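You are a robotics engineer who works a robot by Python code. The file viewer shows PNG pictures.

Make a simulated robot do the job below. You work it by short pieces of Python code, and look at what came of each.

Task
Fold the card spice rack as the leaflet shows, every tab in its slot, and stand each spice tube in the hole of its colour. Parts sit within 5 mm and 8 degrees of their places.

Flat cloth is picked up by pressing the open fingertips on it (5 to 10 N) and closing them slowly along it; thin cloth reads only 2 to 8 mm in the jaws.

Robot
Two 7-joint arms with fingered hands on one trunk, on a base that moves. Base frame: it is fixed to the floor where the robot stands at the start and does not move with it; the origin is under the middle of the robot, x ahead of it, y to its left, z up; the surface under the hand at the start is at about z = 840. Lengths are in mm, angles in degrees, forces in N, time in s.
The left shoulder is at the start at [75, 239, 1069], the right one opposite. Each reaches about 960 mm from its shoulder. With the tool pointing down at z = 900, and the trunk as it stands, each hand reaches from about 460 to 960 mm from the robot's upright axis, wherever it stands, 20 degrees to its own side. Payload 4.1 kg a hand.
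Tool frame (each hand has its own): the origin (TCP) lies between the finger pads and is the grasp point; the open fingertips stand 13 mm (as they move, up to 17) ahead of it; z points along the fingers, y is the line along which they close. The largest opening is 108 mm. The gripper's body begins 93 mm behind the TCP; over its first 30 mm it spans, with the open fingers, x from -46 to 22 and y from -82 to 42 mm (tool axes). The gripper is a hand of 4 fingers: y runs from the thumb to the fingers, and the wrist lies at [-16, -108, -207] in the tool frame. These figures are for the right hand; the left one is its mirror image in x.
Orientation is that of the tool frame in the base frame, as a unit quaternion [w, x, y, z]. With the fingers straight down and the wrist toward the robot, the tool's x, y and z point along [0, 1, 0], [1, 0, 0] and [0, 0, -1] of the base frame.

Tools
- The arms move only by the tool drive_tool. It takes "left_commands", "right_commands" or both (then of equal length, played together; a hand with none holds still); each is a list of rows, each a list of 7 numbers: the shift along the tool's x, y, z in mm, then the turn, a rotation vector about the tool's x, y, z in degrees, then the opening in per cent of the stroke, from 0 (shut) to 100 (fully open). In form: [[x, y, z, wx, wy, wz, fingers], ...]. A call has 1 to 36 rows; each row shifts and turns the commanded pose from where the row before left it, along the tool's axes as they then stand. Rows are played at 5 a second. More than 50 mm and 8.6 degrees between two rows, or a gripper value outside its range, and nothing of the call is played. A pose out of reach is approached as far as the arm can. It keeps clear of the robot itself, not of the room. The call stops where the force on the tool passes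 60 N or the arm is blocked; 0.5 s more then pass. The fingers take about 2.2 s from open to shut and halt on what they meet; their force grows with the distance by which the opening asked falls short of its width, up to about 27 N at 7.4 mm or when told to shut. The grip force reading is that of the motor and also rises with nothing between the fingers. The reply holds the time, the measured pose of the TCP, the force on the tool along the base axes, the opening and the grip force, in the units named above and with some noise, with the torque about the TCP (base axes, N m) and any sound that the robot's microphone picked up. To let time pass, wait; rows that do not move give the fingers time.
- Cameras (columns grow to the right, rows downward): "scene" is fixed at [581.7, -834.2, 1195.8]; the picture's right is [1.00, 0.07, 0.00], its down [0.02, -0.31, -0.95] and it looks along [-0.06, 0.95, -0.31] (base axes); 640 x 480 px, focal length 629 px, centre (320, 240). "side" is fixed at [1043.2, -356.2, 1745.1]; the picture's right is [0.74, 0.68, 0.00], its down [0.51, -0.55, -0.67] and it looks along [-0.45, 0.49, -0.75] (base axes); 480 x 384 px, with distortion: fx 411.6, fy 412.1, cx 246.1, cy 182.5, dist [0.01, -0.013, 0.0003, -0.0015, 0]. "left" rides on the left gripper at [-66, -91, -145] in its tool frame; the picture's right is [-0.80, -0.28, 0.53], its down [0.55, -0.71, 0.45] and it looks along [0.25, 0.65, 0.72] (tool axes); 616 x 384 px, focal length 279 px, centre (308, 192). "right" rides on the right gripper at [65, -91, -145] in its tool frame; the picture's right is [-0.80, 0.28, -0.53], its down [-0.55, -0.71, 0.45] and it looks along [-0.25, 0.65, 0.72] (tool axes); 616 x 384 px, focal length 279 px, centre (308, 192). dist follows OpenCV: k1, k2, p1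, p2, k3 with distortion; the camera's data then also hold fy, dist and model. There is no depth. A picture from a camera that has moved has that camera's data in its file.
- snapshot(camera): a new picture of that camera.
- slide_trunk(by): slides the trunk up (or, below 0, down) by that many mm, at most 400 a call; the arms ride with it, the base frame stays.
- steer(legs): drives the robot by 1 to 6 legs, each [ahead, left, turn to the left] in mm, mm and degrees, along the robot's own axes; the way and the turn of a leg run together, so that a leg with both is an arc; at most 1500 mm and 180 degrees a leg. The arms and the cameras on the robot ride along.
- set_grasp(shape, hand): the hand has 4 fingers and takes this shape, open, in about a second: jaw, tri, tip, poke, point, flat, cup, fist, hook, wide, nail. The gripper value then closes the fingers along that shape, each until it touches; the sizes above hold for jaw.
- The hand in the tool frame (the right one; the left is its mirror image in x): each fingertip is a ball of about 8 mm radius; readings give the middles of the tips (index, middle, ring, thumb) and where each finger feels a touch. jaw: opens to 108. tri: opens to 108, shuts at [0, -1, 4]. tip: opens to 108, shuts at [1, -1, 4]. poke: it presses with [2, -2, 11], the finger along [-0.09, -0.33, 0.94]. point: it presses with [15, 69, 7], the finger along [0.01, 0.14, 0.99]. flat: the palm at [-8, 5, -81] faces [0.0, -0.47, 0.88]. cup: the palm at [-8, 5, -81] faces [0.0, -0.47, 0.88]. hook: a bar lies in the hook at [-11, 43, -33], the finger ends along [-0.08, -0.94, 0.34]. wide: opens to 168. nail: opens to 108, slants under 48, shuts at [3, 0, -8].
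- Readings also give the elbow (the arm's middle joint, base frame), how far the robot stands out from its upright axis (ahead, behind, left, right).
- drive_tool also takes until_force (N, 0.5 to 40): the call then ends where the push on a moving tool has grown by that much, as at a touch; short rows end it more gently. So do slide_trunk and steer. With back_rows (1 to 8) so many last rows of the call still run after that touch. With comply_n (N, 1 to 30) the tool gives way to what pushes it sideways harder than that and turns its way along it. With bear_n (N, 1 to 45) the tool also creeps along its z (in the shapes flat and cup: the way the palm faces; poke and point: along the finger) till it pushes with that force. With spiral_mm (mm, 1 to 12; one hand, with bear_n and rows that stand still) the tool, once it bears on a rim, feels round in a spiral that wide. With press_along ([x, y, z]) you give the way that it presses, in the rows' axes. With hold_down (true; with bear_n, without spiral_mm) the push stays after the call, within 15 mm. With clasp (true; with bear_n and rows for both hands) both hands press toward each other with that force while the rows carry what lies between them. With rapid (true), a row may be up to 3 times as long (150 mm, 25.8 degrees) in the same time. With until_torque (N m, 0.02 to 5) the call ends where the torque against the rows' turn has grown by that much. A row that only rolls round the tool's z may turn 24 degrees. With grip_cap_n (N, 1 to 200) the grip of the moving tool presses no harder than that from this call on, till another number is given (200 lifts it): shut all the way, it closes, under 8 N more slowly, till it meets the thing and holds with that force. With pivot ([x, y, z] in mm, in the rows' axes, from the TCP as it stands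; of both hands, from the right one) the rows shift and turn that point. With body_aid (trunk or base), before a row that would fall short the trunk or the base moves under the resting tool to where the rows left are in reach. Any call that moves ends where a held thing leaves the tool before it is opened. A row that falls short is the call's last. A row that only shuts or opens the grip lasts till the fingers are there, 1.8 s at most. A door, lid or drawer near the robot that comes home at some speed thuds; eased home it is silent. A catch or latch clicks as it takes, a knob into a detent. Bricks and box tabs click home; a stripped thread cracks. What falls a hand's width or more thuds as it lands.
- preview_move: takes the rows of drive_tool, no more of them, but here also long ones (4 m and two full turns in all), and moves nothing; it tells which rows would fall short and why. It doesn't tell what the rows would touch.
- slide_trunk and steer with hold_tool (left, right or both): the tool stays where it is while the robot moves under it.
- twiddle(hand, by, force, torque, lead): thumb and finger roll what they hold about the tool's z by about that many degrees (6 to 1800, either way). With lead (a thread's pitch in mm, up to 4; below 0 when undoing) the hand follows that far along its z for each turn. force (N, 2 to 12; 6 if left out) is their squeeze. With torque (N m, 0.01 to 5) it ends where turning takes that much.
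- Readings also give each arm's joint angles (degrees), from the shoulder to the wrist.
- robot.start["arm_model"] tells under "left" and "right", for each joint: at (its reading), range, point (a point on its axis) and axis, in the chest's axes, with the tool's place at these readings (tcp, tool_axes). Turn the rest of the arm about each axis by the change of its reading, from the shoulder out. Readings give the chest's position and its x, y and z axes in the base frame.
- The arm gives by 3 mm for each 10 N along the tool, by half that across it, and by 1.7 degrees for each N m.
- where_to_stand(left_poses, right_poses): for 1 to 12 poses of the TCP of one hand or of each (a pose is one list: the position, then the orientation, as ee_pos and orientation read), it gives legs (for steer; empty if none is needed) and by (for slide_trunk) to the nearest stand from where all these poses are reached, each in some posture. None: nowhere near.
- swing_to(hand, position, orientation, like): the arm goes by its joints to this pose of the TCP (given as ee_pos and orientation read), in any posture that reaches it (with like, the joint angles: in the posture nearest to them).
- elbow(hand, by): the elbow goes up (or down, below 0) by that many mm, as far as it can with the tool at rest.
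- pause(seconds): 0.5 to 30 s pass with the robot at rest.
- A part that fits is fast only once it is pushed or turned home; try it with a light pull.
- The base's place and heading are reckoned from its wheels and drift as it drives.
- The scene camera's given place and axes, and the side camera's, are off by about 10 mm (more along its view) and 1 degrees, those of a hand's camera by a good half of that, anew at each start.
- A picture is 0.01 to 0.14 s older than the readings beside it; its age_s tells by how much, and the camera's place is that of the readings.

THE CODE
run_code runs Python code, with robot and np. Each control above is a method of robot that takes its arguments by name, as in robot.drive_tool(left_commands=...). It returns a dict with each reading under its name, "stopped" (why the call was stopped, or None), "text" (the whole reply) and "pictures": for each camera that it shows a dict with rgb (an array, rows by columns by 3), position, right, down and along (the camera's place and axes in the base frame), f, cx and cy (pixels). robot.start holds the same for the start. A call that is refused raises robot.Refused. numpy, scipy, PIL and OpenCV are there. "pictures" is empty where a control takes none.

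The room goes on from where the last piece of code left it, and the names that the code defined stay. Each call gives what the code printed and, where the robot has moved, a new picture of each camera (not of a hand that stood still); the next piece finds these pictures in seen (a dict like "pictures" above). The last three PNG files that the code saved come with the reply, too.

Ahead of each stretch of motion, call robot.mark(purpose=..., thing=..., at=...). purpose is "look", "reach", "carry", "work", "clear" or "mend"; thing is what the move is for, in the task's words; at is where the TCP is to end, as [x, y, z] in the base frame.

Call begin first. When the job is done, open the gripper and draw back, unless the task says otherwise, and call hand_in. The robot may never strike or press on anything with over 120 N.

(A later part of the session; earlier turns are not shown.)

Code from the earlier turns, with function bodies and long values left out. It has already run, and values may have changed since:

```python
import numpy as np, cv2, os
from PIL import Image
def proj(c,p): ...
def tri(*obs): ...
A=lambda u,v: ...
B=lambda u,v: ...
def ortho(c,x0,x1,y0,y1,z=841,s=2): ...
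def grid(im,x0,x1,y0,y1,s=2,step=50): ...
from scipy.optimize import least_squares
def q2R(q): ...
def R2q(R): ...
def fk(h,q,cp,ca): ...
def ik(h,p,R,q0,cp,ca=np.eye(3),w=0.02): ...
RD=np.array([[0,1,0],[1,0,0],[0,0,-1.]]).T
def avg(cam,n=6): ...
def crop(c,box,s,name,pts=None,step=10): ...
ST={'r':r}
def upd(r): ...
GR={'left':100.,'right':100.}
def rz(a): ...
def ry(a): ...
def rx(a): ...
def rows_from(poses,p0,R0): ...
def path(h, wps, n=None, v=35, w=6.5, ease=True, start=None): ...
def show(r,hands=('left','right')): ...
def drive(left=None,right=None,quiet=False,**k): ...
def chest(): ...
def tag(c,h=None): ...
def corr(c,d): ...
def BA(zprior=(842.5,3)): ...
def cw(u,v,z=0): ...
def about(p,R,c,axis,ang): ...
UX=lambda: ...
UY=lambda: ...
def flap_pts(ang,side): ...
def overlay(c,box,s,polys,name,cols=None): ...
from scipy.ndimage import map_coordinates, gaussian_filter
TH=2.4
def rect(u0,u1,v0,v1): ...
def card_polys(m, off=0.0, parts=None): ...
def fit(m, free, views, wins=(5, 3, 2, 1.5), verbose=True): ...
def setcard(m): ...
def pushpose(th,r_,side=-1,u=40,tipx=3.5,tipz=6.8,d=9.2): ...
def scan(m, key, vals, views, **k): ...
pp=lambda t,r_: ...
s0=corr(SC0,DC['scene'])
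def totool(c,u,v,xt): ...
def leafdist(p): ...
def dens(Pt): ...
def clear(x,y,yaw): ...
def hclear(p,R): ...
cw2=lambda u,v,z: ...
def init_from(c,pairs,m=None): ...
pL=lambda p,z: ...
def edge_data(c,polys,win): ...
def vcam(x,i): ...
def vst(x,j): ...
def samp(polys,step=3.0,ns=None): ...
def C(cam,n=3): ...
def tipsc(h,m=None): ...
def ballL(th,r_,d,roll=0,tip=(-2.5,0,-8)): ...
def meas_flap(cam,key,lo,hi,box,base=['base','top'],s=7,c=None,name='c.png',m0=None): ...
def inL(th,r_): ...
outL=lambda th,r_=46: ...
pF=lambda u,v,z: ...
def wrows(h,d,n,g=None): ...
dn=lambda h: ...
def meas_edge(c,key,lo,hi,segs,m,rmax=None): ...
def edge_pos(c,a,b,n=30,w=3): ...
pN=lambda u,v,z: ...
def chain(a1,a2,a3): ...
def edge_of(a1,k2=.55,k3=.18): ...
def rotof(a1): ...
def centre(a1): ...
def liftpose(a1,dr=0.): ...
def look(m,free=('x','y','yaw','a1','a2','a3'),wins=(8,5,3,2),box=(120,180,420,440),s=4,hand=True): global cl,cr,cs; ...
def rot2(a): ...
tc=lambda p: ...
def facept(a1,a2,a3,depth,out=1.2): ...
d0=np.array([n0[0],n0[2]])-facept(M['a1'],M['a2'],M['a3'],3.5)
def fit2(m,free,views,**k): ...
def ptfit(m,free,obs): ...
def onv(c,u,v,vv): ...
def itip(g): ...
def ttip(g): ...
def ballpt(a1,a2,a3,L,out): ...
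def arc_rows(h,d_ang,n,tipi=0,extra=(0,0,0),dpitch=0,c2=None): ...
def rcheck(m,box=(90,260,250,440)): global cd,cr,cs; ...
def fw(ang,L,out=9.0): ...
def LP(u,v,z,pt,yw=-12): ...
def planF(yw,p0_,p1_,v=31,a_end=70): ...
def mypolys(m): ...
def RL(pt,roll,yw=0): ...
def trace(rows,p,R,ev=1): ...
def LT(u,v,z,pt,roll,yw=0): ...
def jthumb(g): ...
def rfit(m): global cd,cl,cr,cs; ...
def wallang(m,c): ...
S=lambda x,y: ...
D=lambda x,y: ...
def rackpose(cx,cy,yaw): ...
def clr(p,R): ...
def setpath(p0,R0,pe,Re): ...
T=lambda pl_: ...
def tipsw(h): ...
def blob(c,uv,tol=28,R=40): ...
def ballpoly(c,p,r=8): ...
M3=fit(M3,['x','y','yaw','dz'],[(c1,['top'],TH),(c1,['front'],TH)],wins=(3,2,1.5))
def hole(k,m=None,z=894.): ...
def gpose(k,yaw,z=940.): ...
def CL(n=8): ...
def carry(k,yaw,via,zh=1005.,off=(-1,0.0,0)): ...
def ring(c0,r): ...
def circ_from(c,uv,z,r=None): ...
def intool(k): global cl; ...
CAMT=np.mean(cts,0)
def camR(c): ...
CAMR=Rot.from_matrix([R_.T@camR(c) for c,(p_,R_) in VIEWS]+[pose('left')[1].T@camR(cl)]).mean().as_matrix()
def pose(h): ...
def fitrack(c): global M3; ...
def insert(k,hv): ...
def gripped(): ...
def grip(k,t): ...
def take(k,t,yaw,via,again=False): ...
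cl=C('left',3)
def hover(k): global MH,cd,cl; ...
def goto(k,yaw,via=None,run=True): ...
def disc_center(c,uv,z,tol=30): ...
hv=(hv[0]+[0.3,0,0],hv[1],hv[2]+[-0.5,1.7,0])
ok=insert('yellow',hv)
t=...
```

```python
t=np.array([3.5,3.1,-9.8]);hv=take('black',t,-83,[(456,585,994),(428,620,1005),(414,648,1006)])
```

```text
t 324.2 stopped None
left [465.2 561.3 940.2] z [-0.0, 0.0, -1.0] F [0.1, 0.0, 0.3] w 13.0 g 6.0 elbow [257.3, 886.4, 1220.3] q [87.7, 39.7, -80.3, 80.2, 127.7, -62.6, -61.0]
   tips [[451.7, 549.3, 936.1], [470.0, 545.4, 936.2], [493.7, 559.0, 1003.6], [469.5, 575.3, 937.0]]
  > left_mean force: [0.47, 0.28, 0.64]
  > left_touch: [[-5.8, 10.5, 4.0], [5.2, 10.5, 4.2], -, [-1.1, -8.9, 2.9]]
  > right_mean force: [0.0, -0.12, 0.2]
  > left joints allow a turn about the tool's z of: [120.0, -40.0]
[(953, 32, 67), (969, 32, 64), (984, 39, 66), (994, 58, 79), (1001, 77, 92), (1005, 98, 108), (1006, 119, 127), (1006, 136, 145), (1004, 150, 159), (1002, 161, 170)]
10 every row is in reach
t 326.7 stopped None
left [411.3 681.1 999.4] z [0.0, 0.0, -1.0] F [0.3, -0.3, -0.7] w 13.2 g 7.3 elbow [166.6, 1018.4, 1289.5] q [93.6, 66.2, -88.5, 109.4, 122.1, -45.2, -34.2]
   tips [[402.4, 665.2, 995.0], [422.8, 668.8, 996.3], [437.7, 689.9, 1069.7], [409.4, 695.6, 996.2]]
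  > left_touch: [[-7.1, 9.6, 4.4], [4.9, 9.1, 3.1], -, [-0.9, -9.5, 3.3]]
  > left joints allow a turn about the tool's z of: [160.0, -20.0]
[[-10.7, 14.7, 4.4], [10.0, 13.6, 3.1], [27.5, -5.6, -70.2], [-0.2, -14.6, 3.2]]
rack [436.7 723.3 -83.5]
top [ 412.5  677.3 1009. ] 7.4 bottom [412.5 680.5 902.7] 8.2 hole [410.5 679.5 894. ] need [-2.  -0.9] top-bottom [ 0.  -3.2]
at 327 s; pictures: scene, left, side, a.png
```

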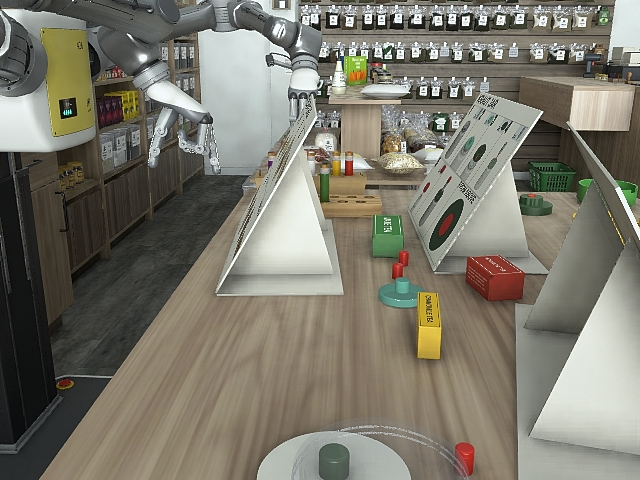

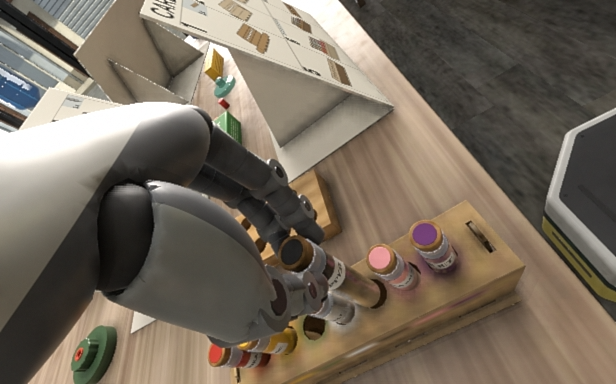

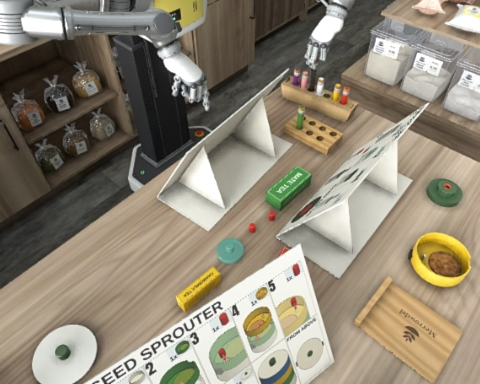

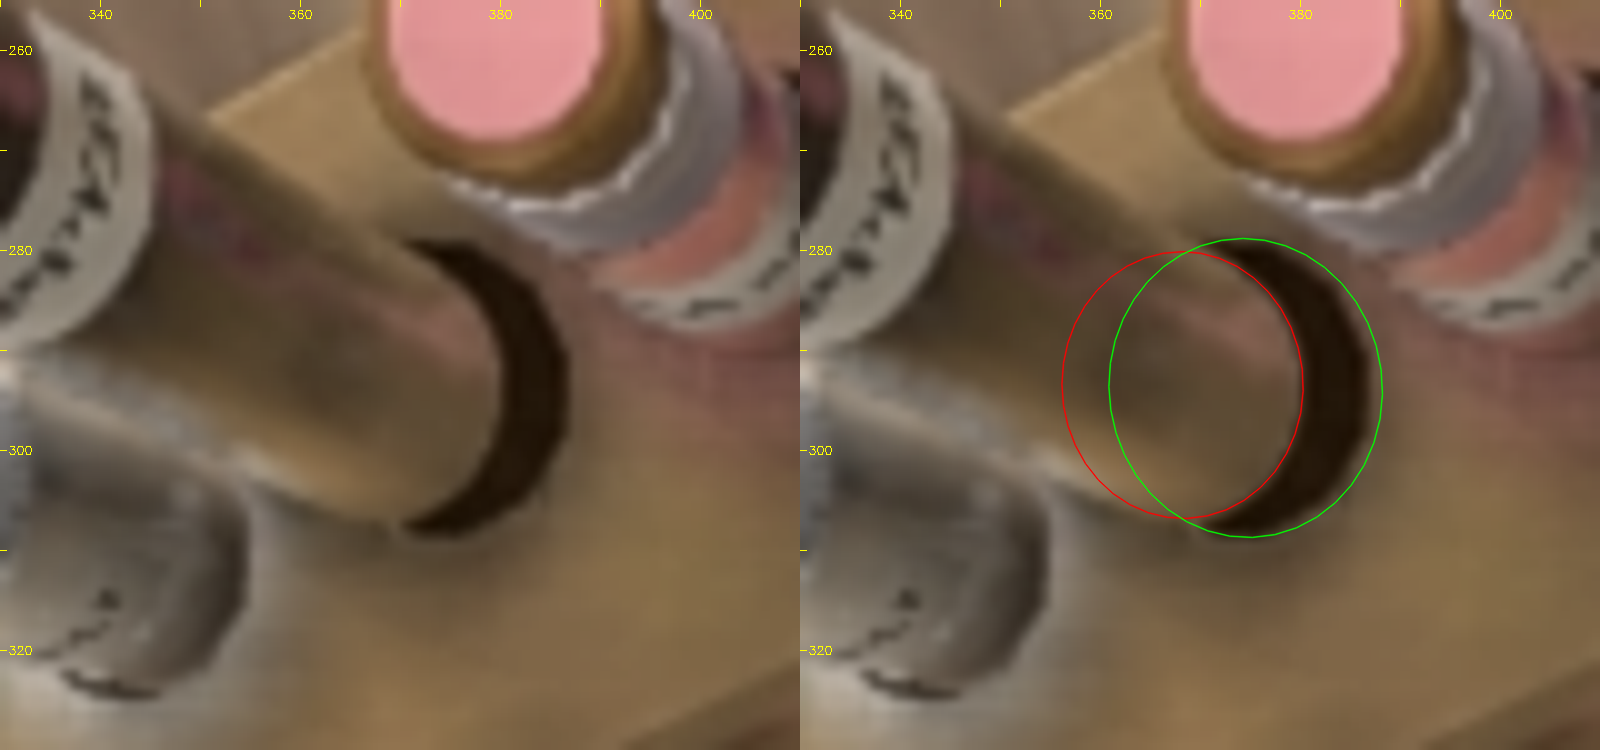

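```python
hv=(hv[0]+[0.6,-0.5,0],hv[1],hv[2]+[-0.5,2.0,0])
ok=insert('black',hv);print(ok)
if ok:
    Image.open('a.png').save('b.png');t=goto('green',-58,via=(462,600,992))
```

```text
t 330.6 stopped stopped in row 17 (left hand): the force on the tool changed by as much as was asked; the commanded pose now lies on the row's line, as far along as the tool got
left [412.4 680.7 939.8] z [0.0, -0.01, -1.0] F [-0.2, 0.0, 1.2] w 12.8 g 8.2 elbow [176.4, 1018.0, 1262.5] q [88.4, 64.1, -90.7, 109.2, 118.0, -40.0, -35.5]
   tips [[404.2, 665.0, 935.5], [423.5, 669.5, 935.8], [438.8, 690.4, 1010.0], [410.5, 695.1, 936.4]]
  > left_touch: [[-7.7, 9.8, 3.3], [4.6, 9.1, 4.2], -, [-1.0, -8.9, 2.7]]
  > left joints allow a turn about the tool's z of: [160.0, -10.0]
  > stopped in row 17 (left hand): the force on the tool changed by as much as was asked; the commanded pose now lies on the row's line, as far along as the tool got
went down 59.7 of 60.0
rack [435.3 721.4 -83.3]
True
[(3, 179), (7, 178), (18, 172), (24, 157), (28, 142), (35, 125), (47, 108), (55, 91), (39, 72), (27, 54), (22, 43), (15, 40), (6, 46), (2, 52), (2, 58)] 15 every row is in reach
t 335.5 stopped None
left [483.7 516.  939.7] z [0.0, 0.0, -1.0] F [-0.2, 0.3, 0.3] w 29.3 g 0.2 elbow [250.7, 866.4, 1293.6] q [101.7, 40.5, -108.5, 99.8, 84.7, -23.2, 27.8]
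   tips [[488.7, 491.4, 934.7], [504.6, 502.2, 935.5], [502.5, 536.2, 999.9], [472.9, 537.0, 936.2]]
  > left joints allow a turn about the tool's z of: [0.0, 0.0]
green top [489.7 515.7 950.3] 7.4 in tool [  3.6   3.  -11.4] [  4.    3.2 -11.1] camT [ -63.   -75.  -129.7]
at 335 s; pictures: scene, left, side, b.png, a.png
```

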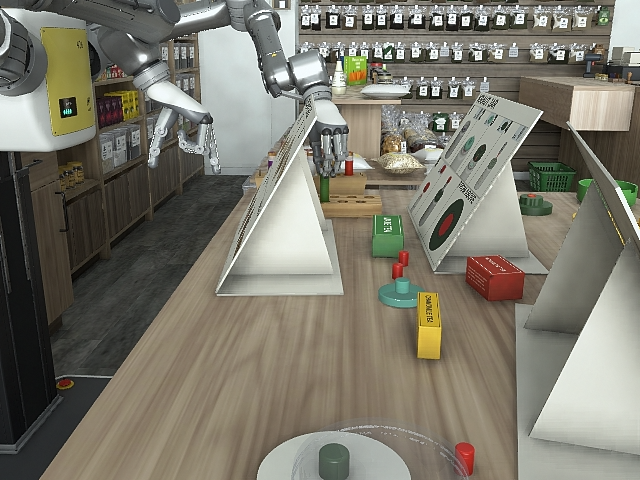

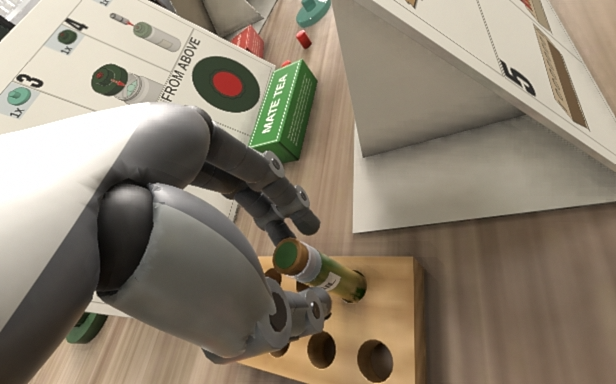

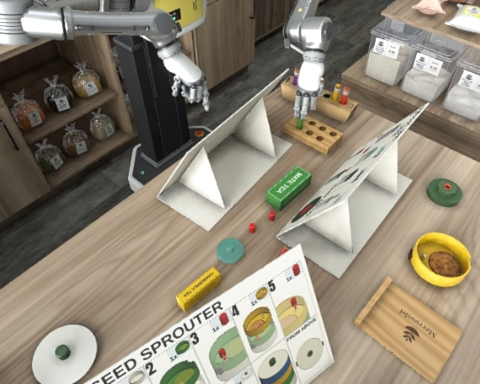

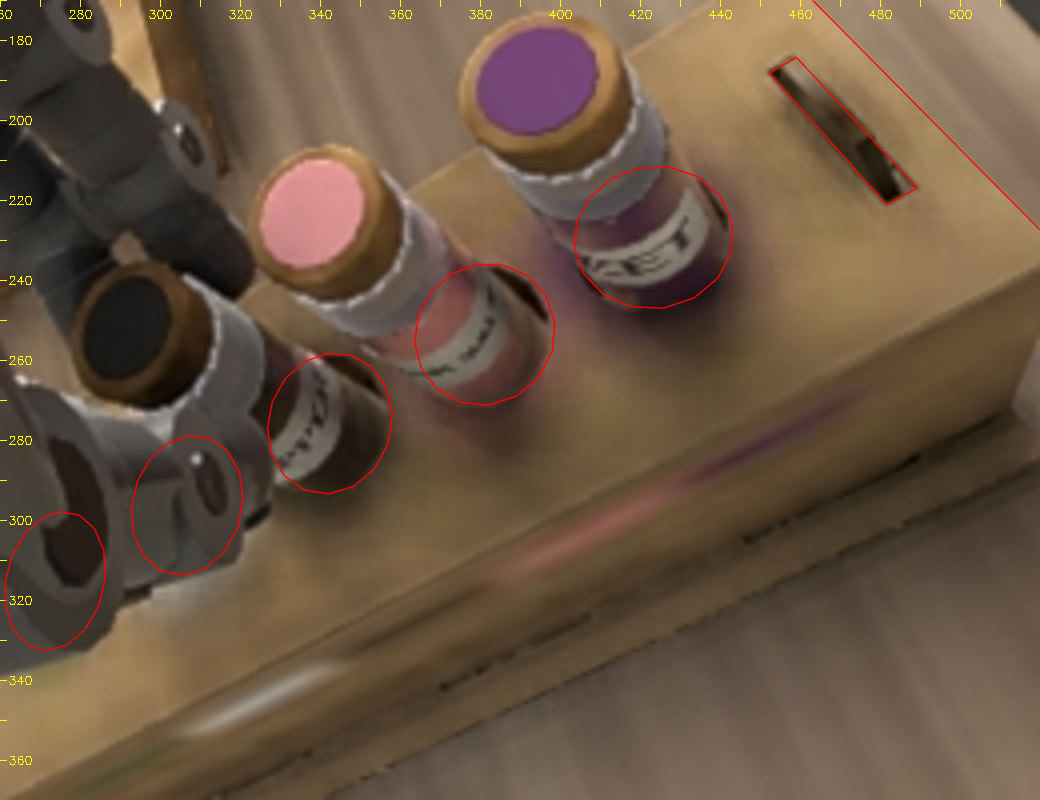

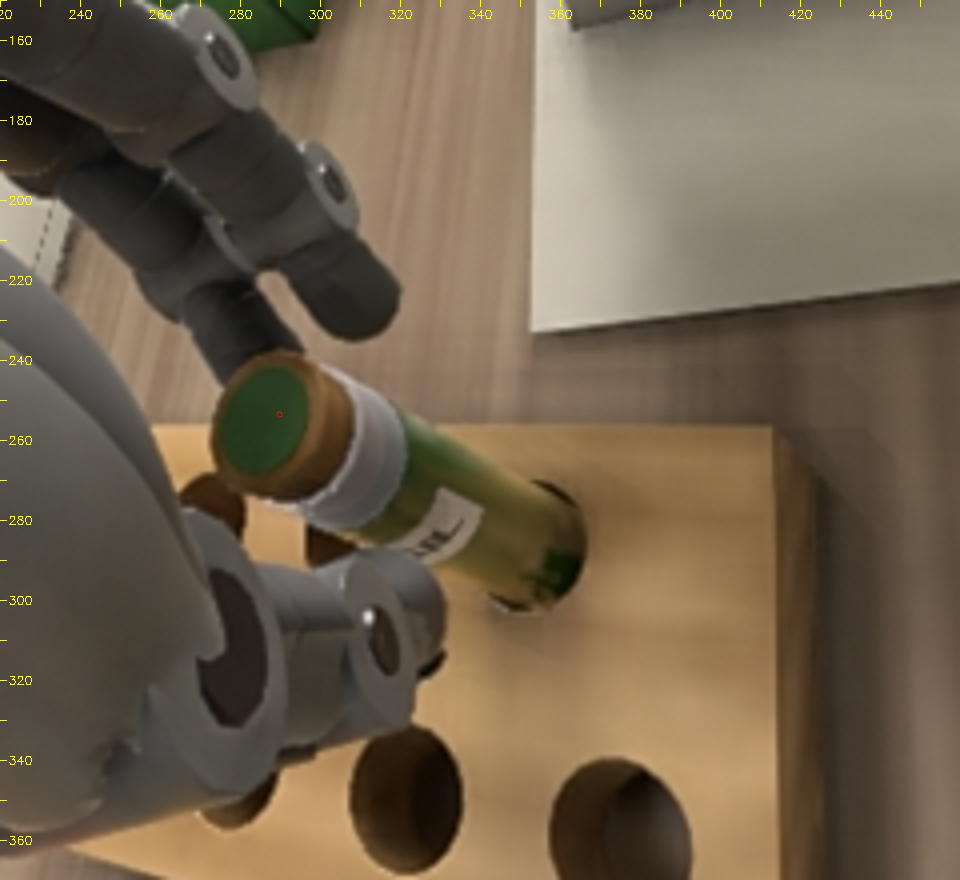

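```python
hv=take('green',t,-83,[(487,542,988),(481,595,1002),(475,650,1005)])
```

```text
t 337.4 stopped None
left [487.7 517.6 940.5] z [0.0, 0.0, -1.0] F [-1.1, -0.4, 1.1] w 15.5 g 5.3 elbow [250.7, 866.4, 1293.6] q [101.7, 40.5, -108.3, 99.4, 85.5, -23.3, 27.0]
   tips [[487.4, 498.5, 936.4], [503.1, 510.7, 936.2], [507.0, 538.1, 1002.4], [479.2, 530.9, 937.5]]
  > left_mean force: [-0.11, 0.1, 0.23]
  > left_touch: [[-5.9, 10.1, 3.3], [4.3, 9.3, 3.8], -, [-0.8, -9.0, 2.7]]
  > right_mean force: [0.16, 0.0, -0.09]
  > left joints allow a turn about the tool's z of: [0.0, 0.0]
[(952, 979, 55), (967, 979, 48), (980, 979, 41), (989, 979, 45), (995, 979, 56), (1000, 979, 74), (1003, 979, 93), (1004, 979, 114), (1005, 979, 132), (1004, 979, 149), (1002, 979, 164), (1000, 979, 175)]
12 every row is in reach
t 340.2 stopped None
left [472.8 686.2 998.7] z [0.0, -0.0, -1.0] F [0.0, 0.1, -0.5] w 14.4 g 5.6 elbow [192.8, 995.3, 1270.1] q [90.3, 59.9, -83.7, 94.6, 124.9, -52.3, -41.2]
   tips [[465.7, 670.3, 994.2], [483.7, 674.0, 994.2], [498.7, 694.3, 1068.7], [470.6, 701.8, 995.6]]
  > left_touch: [[-7.3, 10.0, 4.2], [5.2, 8.8, 3.7], -, [0.1, -8.8, 3.3]]
  > left joints allow a turn about the tool's z of: [140.0, -30.0]
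[[-9.1, 14.9, 4.5], [9.3, 13.5, 4.6], [26.8, -4.5, -70.0], [-0.2, -15.8, 3.0]]
rack [436.  722.7 -83.3]
top [ 473.   682.2 1009.9] 7.5 bottom [473.4 685.  903.6] 8.8 hole [471.5 686.1 894. ] need [-1.9  1.1] top-bottom [-0.4 -2.8]
at 340 s; pictures: scene, left, side, a.png
```

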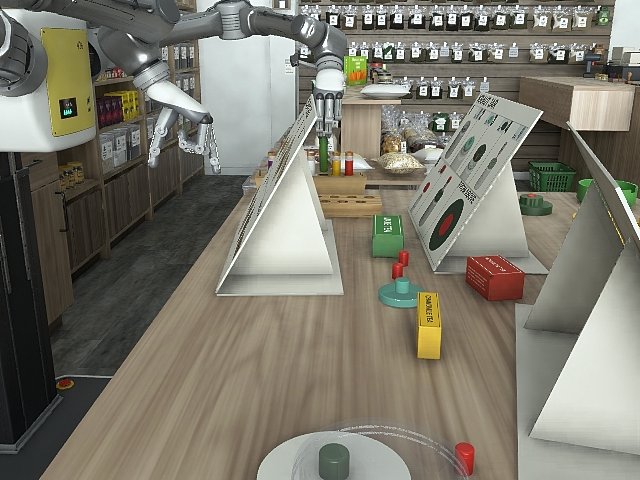

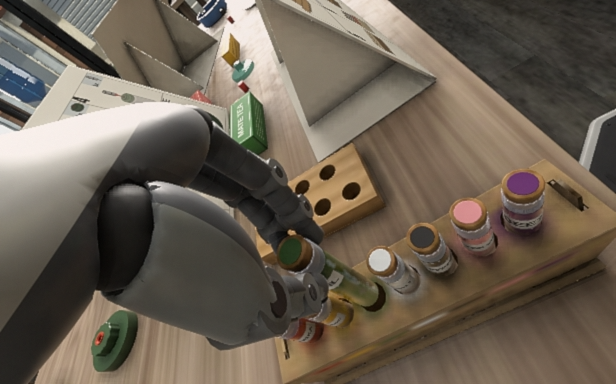

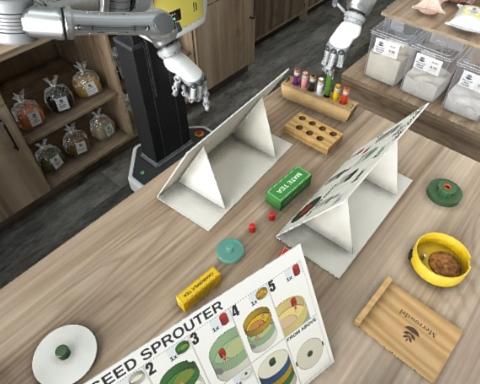

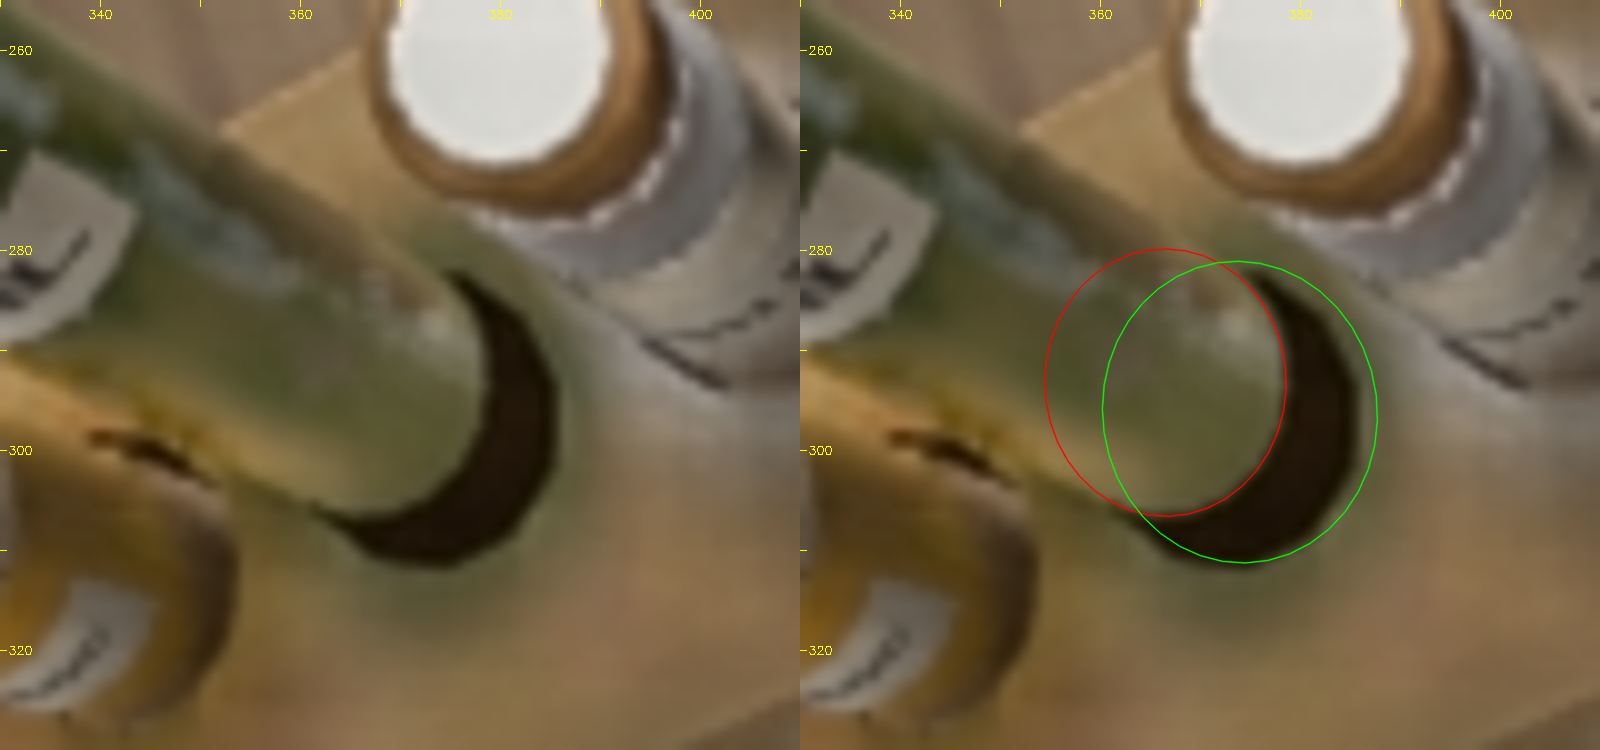

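```python
hv=(hv[0]+[1.3,-0.3,0],hv[1],hv[2]+[-0.3,2.0,0])
ok=insert('green',hv);print(ok)
def camat(p,R):
    c=dict(cl);c['position']=p+R@CAMT;c['right'],c['down'],c['along']=(R@CAMR).T;return c
for p,yw in[((400,790,1060),-40),((380,800,1070),-25),((440,790,1060),-50),((420,800,1070),-35)]:
    c=camat(np.array(p,float),rz(yw)@RD);print(p,yw,proj(c,np.array([hole('red'),hole('purple'),hole('red',z=950),hole('purple',z=950)])).round(0).tolist())
```

```text
t 344.1 stopped stopped in row 17 (left hand): the force on the tool changed by as much as was asked; the commanded pose now lies on the row's line, as far along as the tool got
left [472.  688.5 937. ] z [0.0, -0.0, -1.0] F [-0.1, -0.4, 0.2] w 15.4 g 5.7 elbow [201.7, 992.0, 1236.5] q [85.9, 58.2, -85.6, 94.3, 122.2, -47.9, -43.1]
   tips [[465.0, 673.4, 933.5], [482.9, 676.3, 932.4], [497.9, 696.5, 1007.0], [469.8, 704.1, 934.0]]
  > left_touch: [[-5.8, 9.3, 3.5], [4.9, 9.2, 3.8], -, [0.1, -9.7, 3.1]]
  > left joints allow a turn about the tool's z of: [140.0, -20.0]
  > stopped in row 17 (left hand): the force on the tool changed by as much as was asked; the commanded pose now lies on the row's line, as far along as the tool got
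went down 61.4 of 60.9
rack [436.9 722.1 -83.5]
True
(400, 790, 1060) -40 [[330.0, 195.0], [488.0, 212.0], [308.0, 175.0], [483.0, 185.0]]
(380, 800, 1070) -25 [[354.0, 171.0], [503.0, 221.0], [335.0, 149.0], [500.0, 196.0]]
(440, 790, 1060) -50 [[339.0, 210.0], [514.0, 203.0], [317.0, 191.0], [514.0, 174.0]]
(420, 800, 1070) -35 [[356.0, 189.0], [528.0, 221.0], [338.0, 169.0], [531.0, 194.0]]
at 344 s; pictures: scene, left, side, a.png
```

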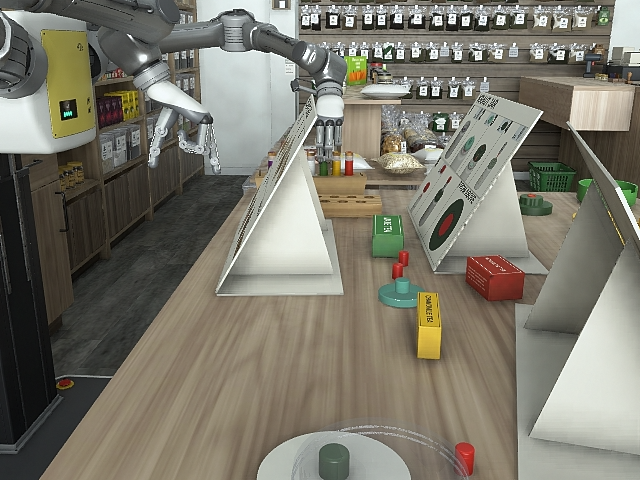

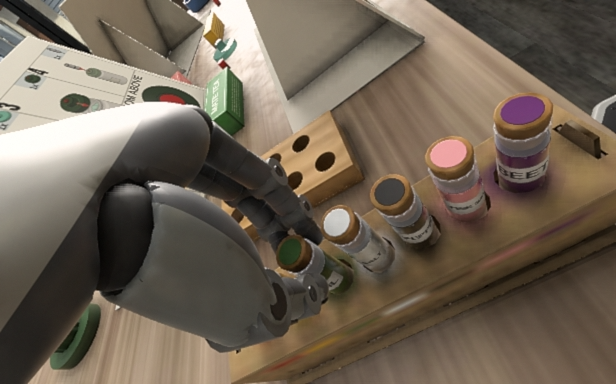

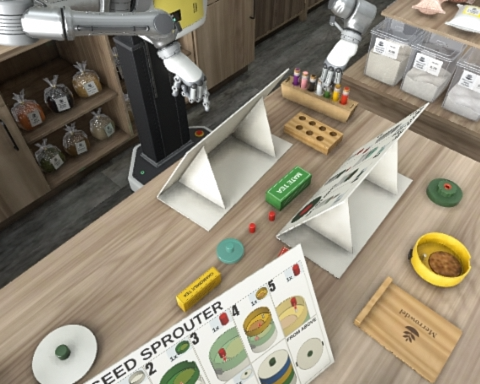

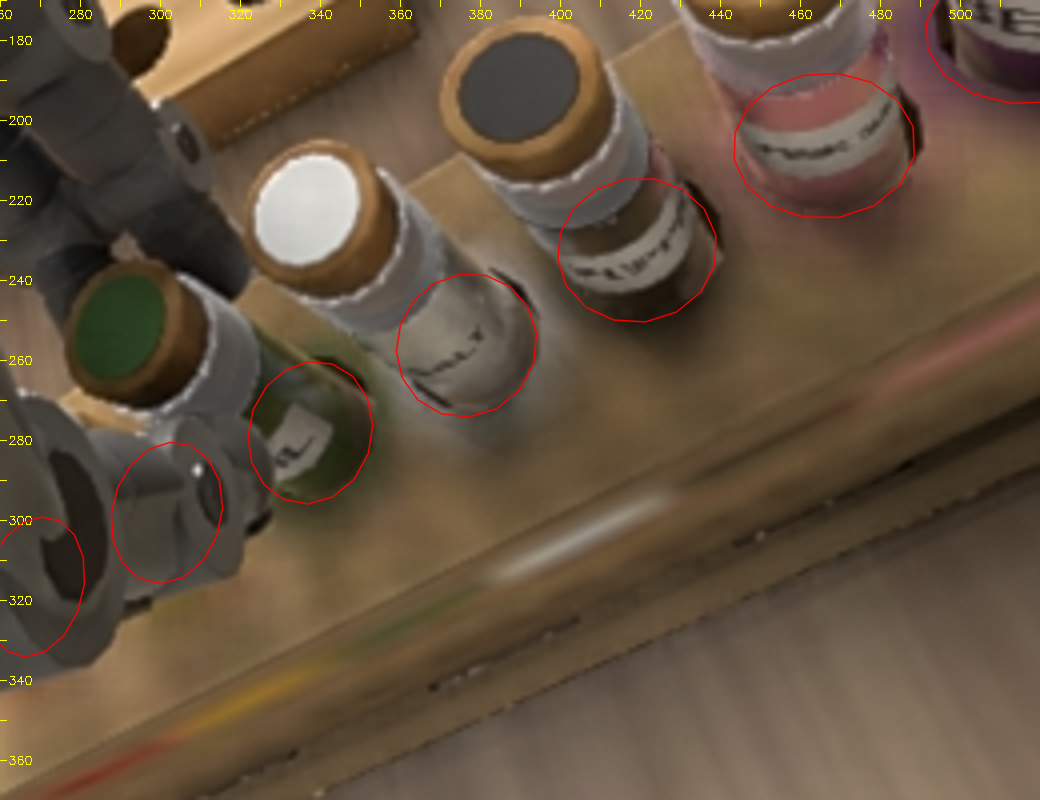

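```python
pl,Rl=pose('left');pe=np.array([410,800,1065.]);GR['left']=28
rows=path('left',[(pl+[0,0,16],Rl,28),(pl+[0,1,34],Rl,28),(pl+[-8,20,62],rz(-76)@RD,42),(pe,rz(-40)@RD,100)],v=22,w=6)
pv=robot.preview_move(left_commands=rows)['text'].split('\n')[0];print(len(rows),pv)
if pv.startswith('every'):
    robot.mark(purpose='clear',thing='green spice tube',at=pe.tolist())
    r=drive(left=[[0]*6+[28]]+rows)
    cl=C('left',6);cd=C('side',6);cs=C('scene',6)
    crop(cl,(290,120,600,320),5,'a.png');crop(cd,(270,55,370,160),9,'b.png');crop(cs,(240,130,400,230),7,'c.png')
```

```text
12 every row is in reach
t 348.2 stopped None
left [ 410.7  801.2 1065.9] z [0.0, -0.01, -1.0] F [-0.4, -1.1, -0.1] w 87.8 g 0.1 elbow [60.6, 1080.9, 1332.2] q [103.7, 85.2, -99.3, 122.2, 95.3, -40.1, 18.2]
   tips [[443.3, 759.9, 1062.3], [456.1, 775.4, 1061.8], [422.1, 826.9, 1126.2], [376.0, 838.3, 1061.5]]
  > left joints allow a turn about the tool's z of: [190.0, -180.0]
at 348 s; pictures: scene, left, side, a.png, b.png, c.png
```

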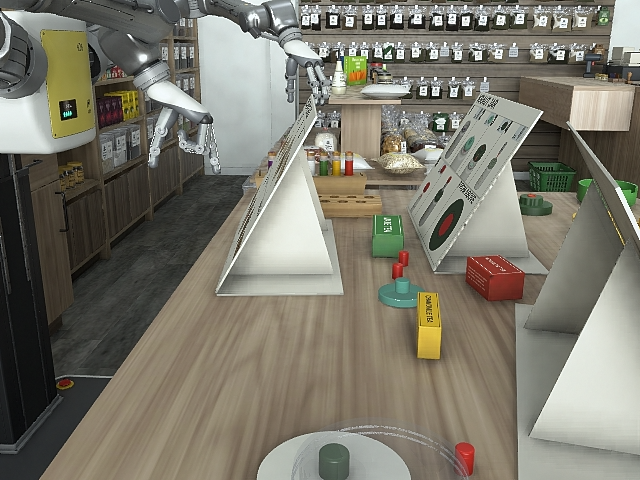

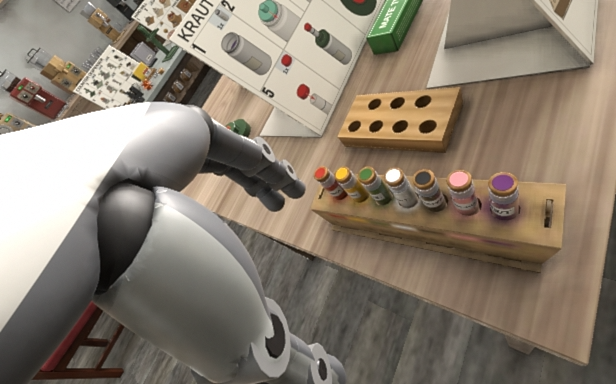

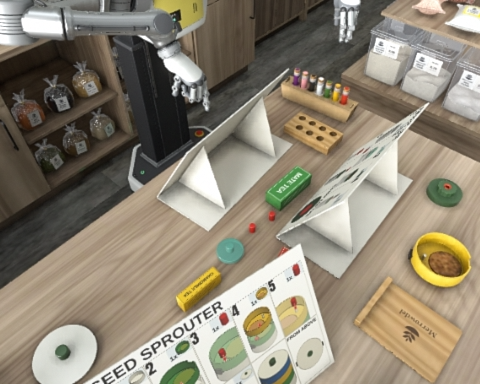

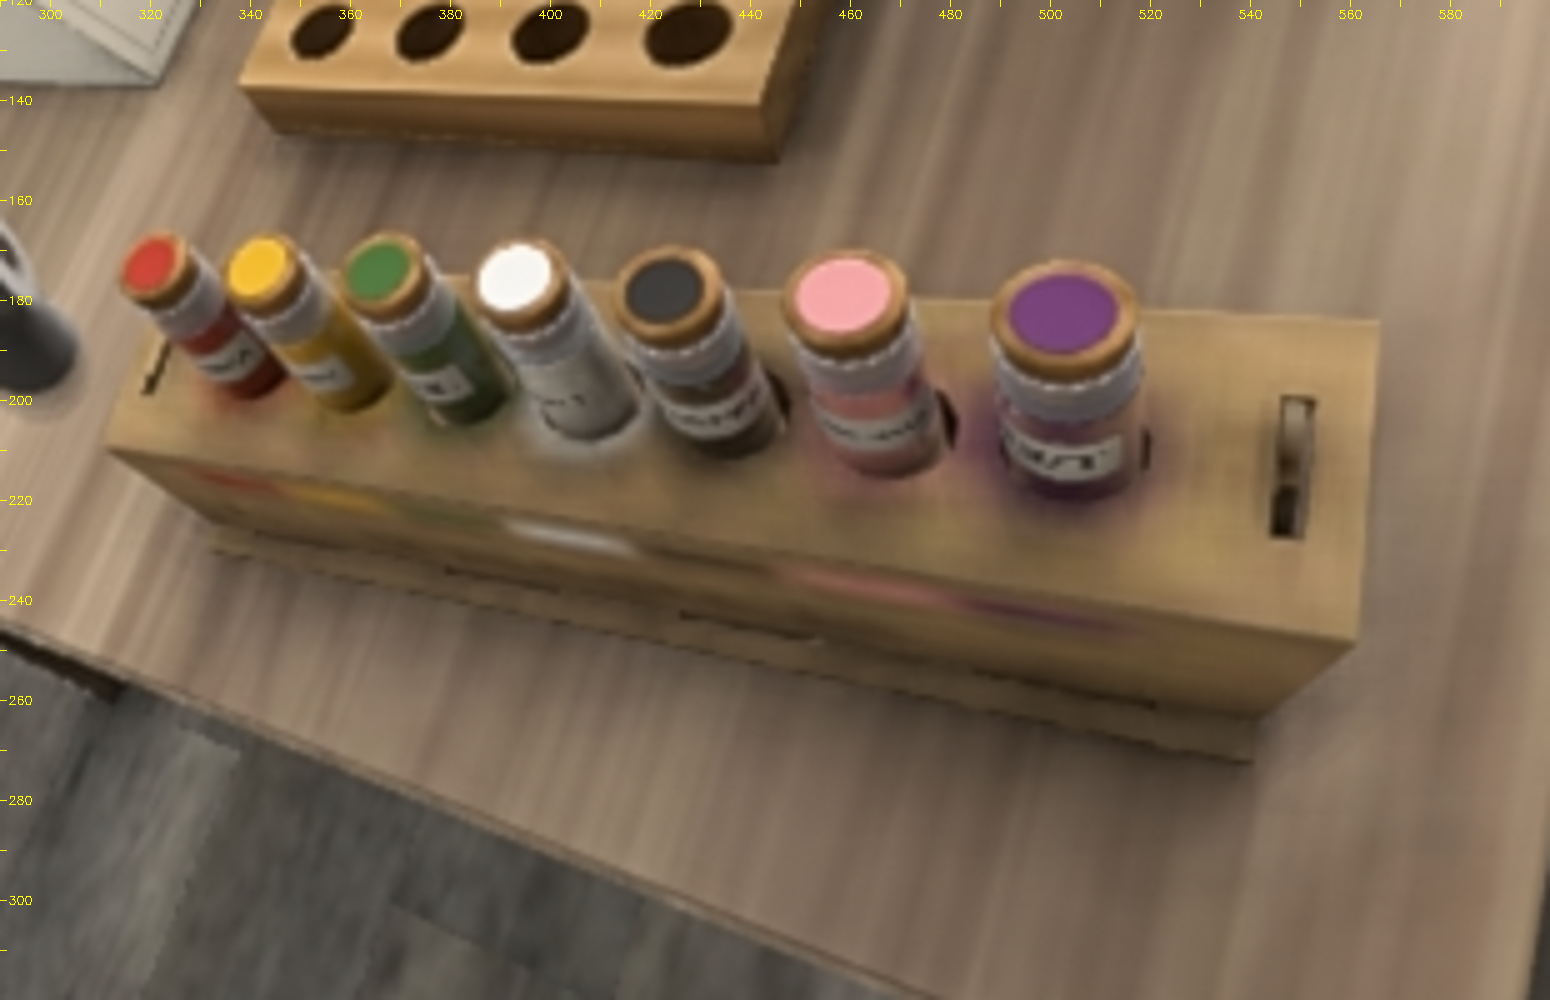

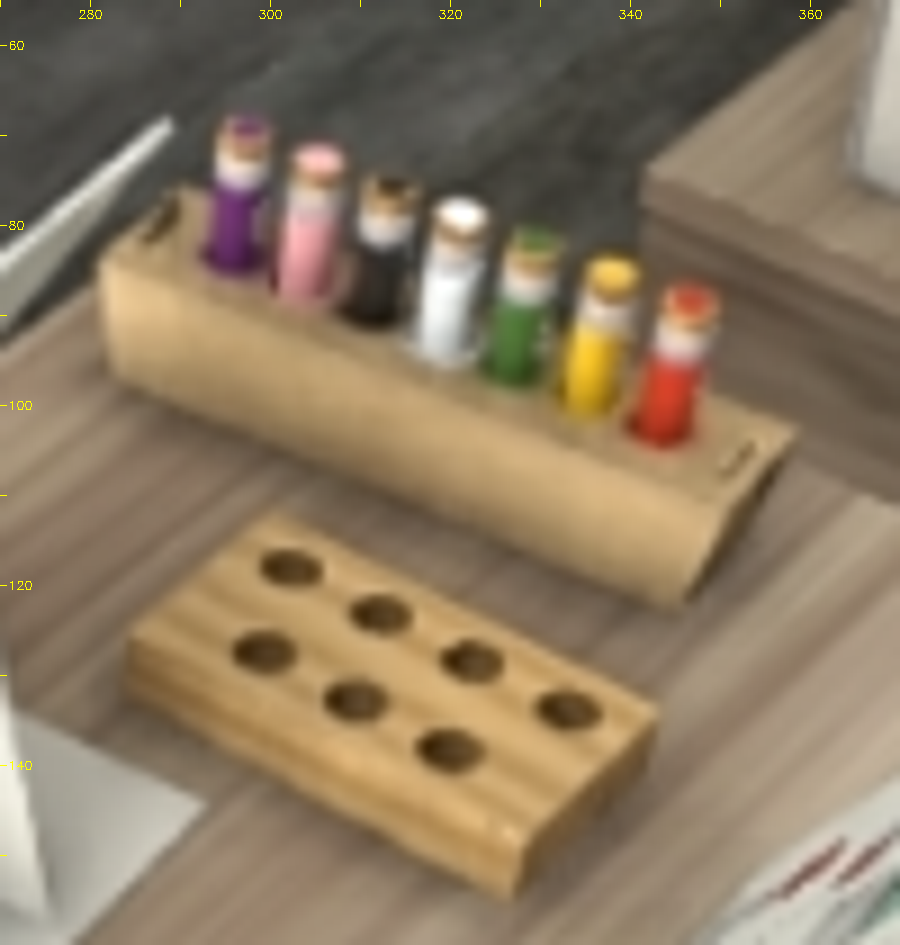

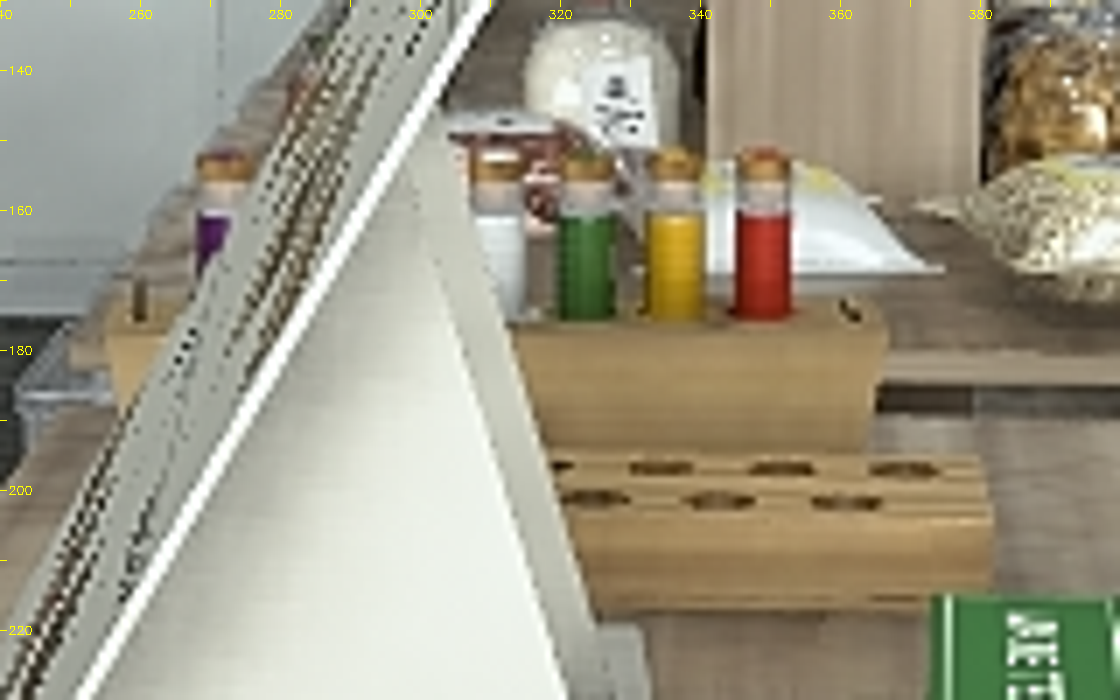

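```python
A_=lambda x,y:np.array([290+x/5,120+y/5])
cor=[((1379,322),(70.5+1.2,-134.7)),((1355,641),(10.5-1.2,-134.7)),((104,447),(10.5-1.2,134.7))]
def f(x):
    R=rz(x[2]);return np.concatenate([proj(cl,np.array([x[0],x[1],0])+R@[u,v,893.2])[0]-A_(*q) for q,(u,v) in cor])
s=least_squares(f,[436.5,722.5,-83.3]);print(s.x.round(1),s.fun.round(1));MF=dict(M3,x=s.x[0],y=s.x[1],yaw=s.x[2])
pts=dict(red=(152,266),yellow=(257,266),green=(378,271),white=(515,276),black=(665,290),pink=(843,295),purple=(1063,313))
for k,q in pts.items():
    c_,rad,n=disc_center(cl,A_(*q),948.5);d=rz(-MF['yaw'])@(c_-hole(k,MF));print(k,'cork off hole (u,v)',d[:2].round(1),'disc r',round(rad,1))
overlay(cl,(290,140,600,300),5,card_polys(MF,TH,['top','front'])+card_polys(MF,0,['base']),'a.png',[(255,0,0)])
def dif(a,b): return np.clip(np.abs(a.astype(int)-b.astype(int)).max(2)*3,0,255).astype(np.uint8)
Image.fromarray(np.hstack([cv2.resize(dif(cs['rgb'],s0['rgb']),(800,600)),cv2.resize(dif(cd['rgb'],d0['rgb']),(750,600))])).save('b.png')
```

```text
[435.6 723.6 -83.4] [-0.  -0.9  0.1  0.8 -0.4 -0.2]
red cork off hole (u,v) [-0.8  2.3] disc r 7.4
yellow cork off hole (u,v) [0.1 2.2] disc r 7.3
green cork off hole (u,v) [0.4 1.9] disc r 7.2
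white cork off hole (u,v) [0.9 1.7] disc r 7.3
black cork off hole (u,v) [-0.7  2.4] disc r 7.2
pink cork off hole (u,v) [0.6 2.4] disc r 7.3
purple cork off hole (u,v) [-0.7  0.7] disc r 7.2
Traceback (most recent call last):
  File "code145", line 11, in <module>
    Image.fromarray(np.hstack([cv2.resize(dif(cs['rgb'],s0['rgb']),(800,600)),cv2.resize(dif(cd['rgb'],d0['rgb']),(750,600))])).save('b.png')
                                                                                                       ~~^^^^^^^
IndexError: only integers, slices (`:`), ellipsis (`...`), numpy.newaxis (`None`) and integer or boolean arrays are valid indices
at 348 s; pictures: a.png
```

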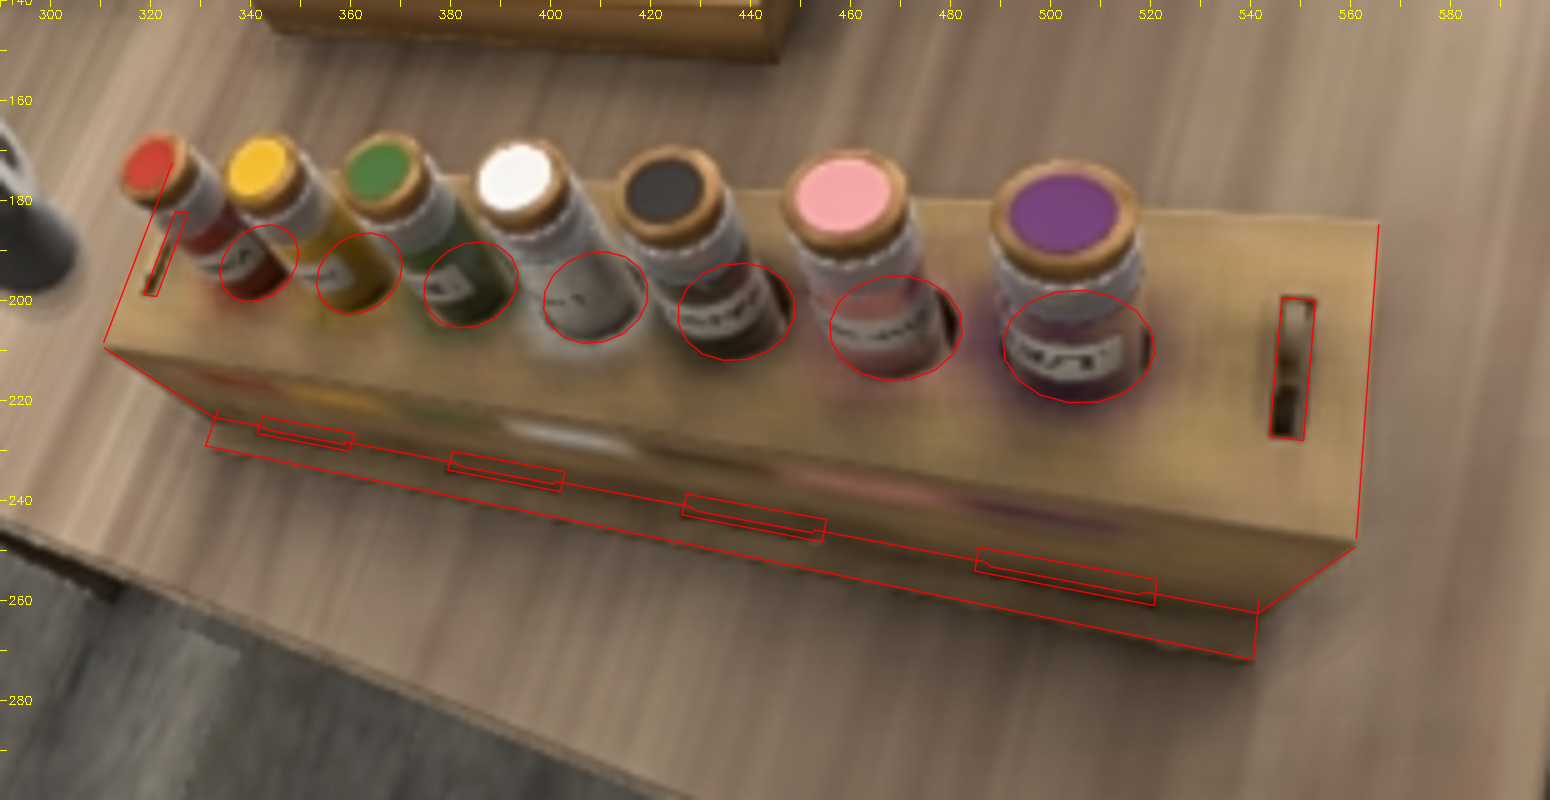

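```python
S0,D0=robot.start['pictures']['scene']['rgb'],robot.start['pictures']['side']['rgb']
def dif(a,b):
    a=gaussian_filter(a.astype(float),(1,1,0));b=gaussian_filter(b.astype(float),(1,1,0));b*=np.median(a/(b+1))
    return np.clip(np.abs(a-b).max(2)*4,0,255).astype(np.uint8)
Image.fromarray(np.hstack([cv2.resize(dif(cs['rgb'],S0),(800,600)),cv2.resize(dif(cd['rgb'],D0),(750,600))])).save('b.png')
print(ST['r']['left_width'],ST['r']['right_width'],ST['r'].get('left_touch'),ST['r'].get('right_touch'))
```

```text
87.8 100.9 None None
at 348 s; pictures: b.png
```

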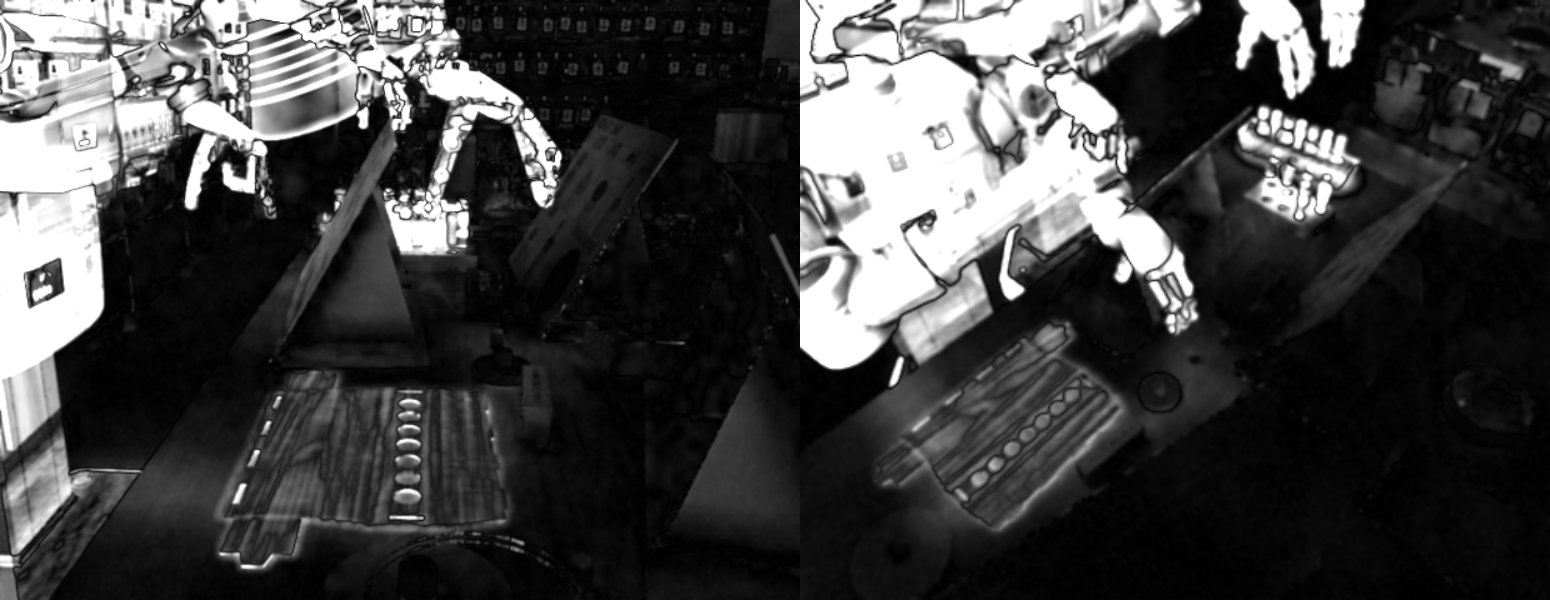

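Request:
hand_in()

```text
Handed in.
```

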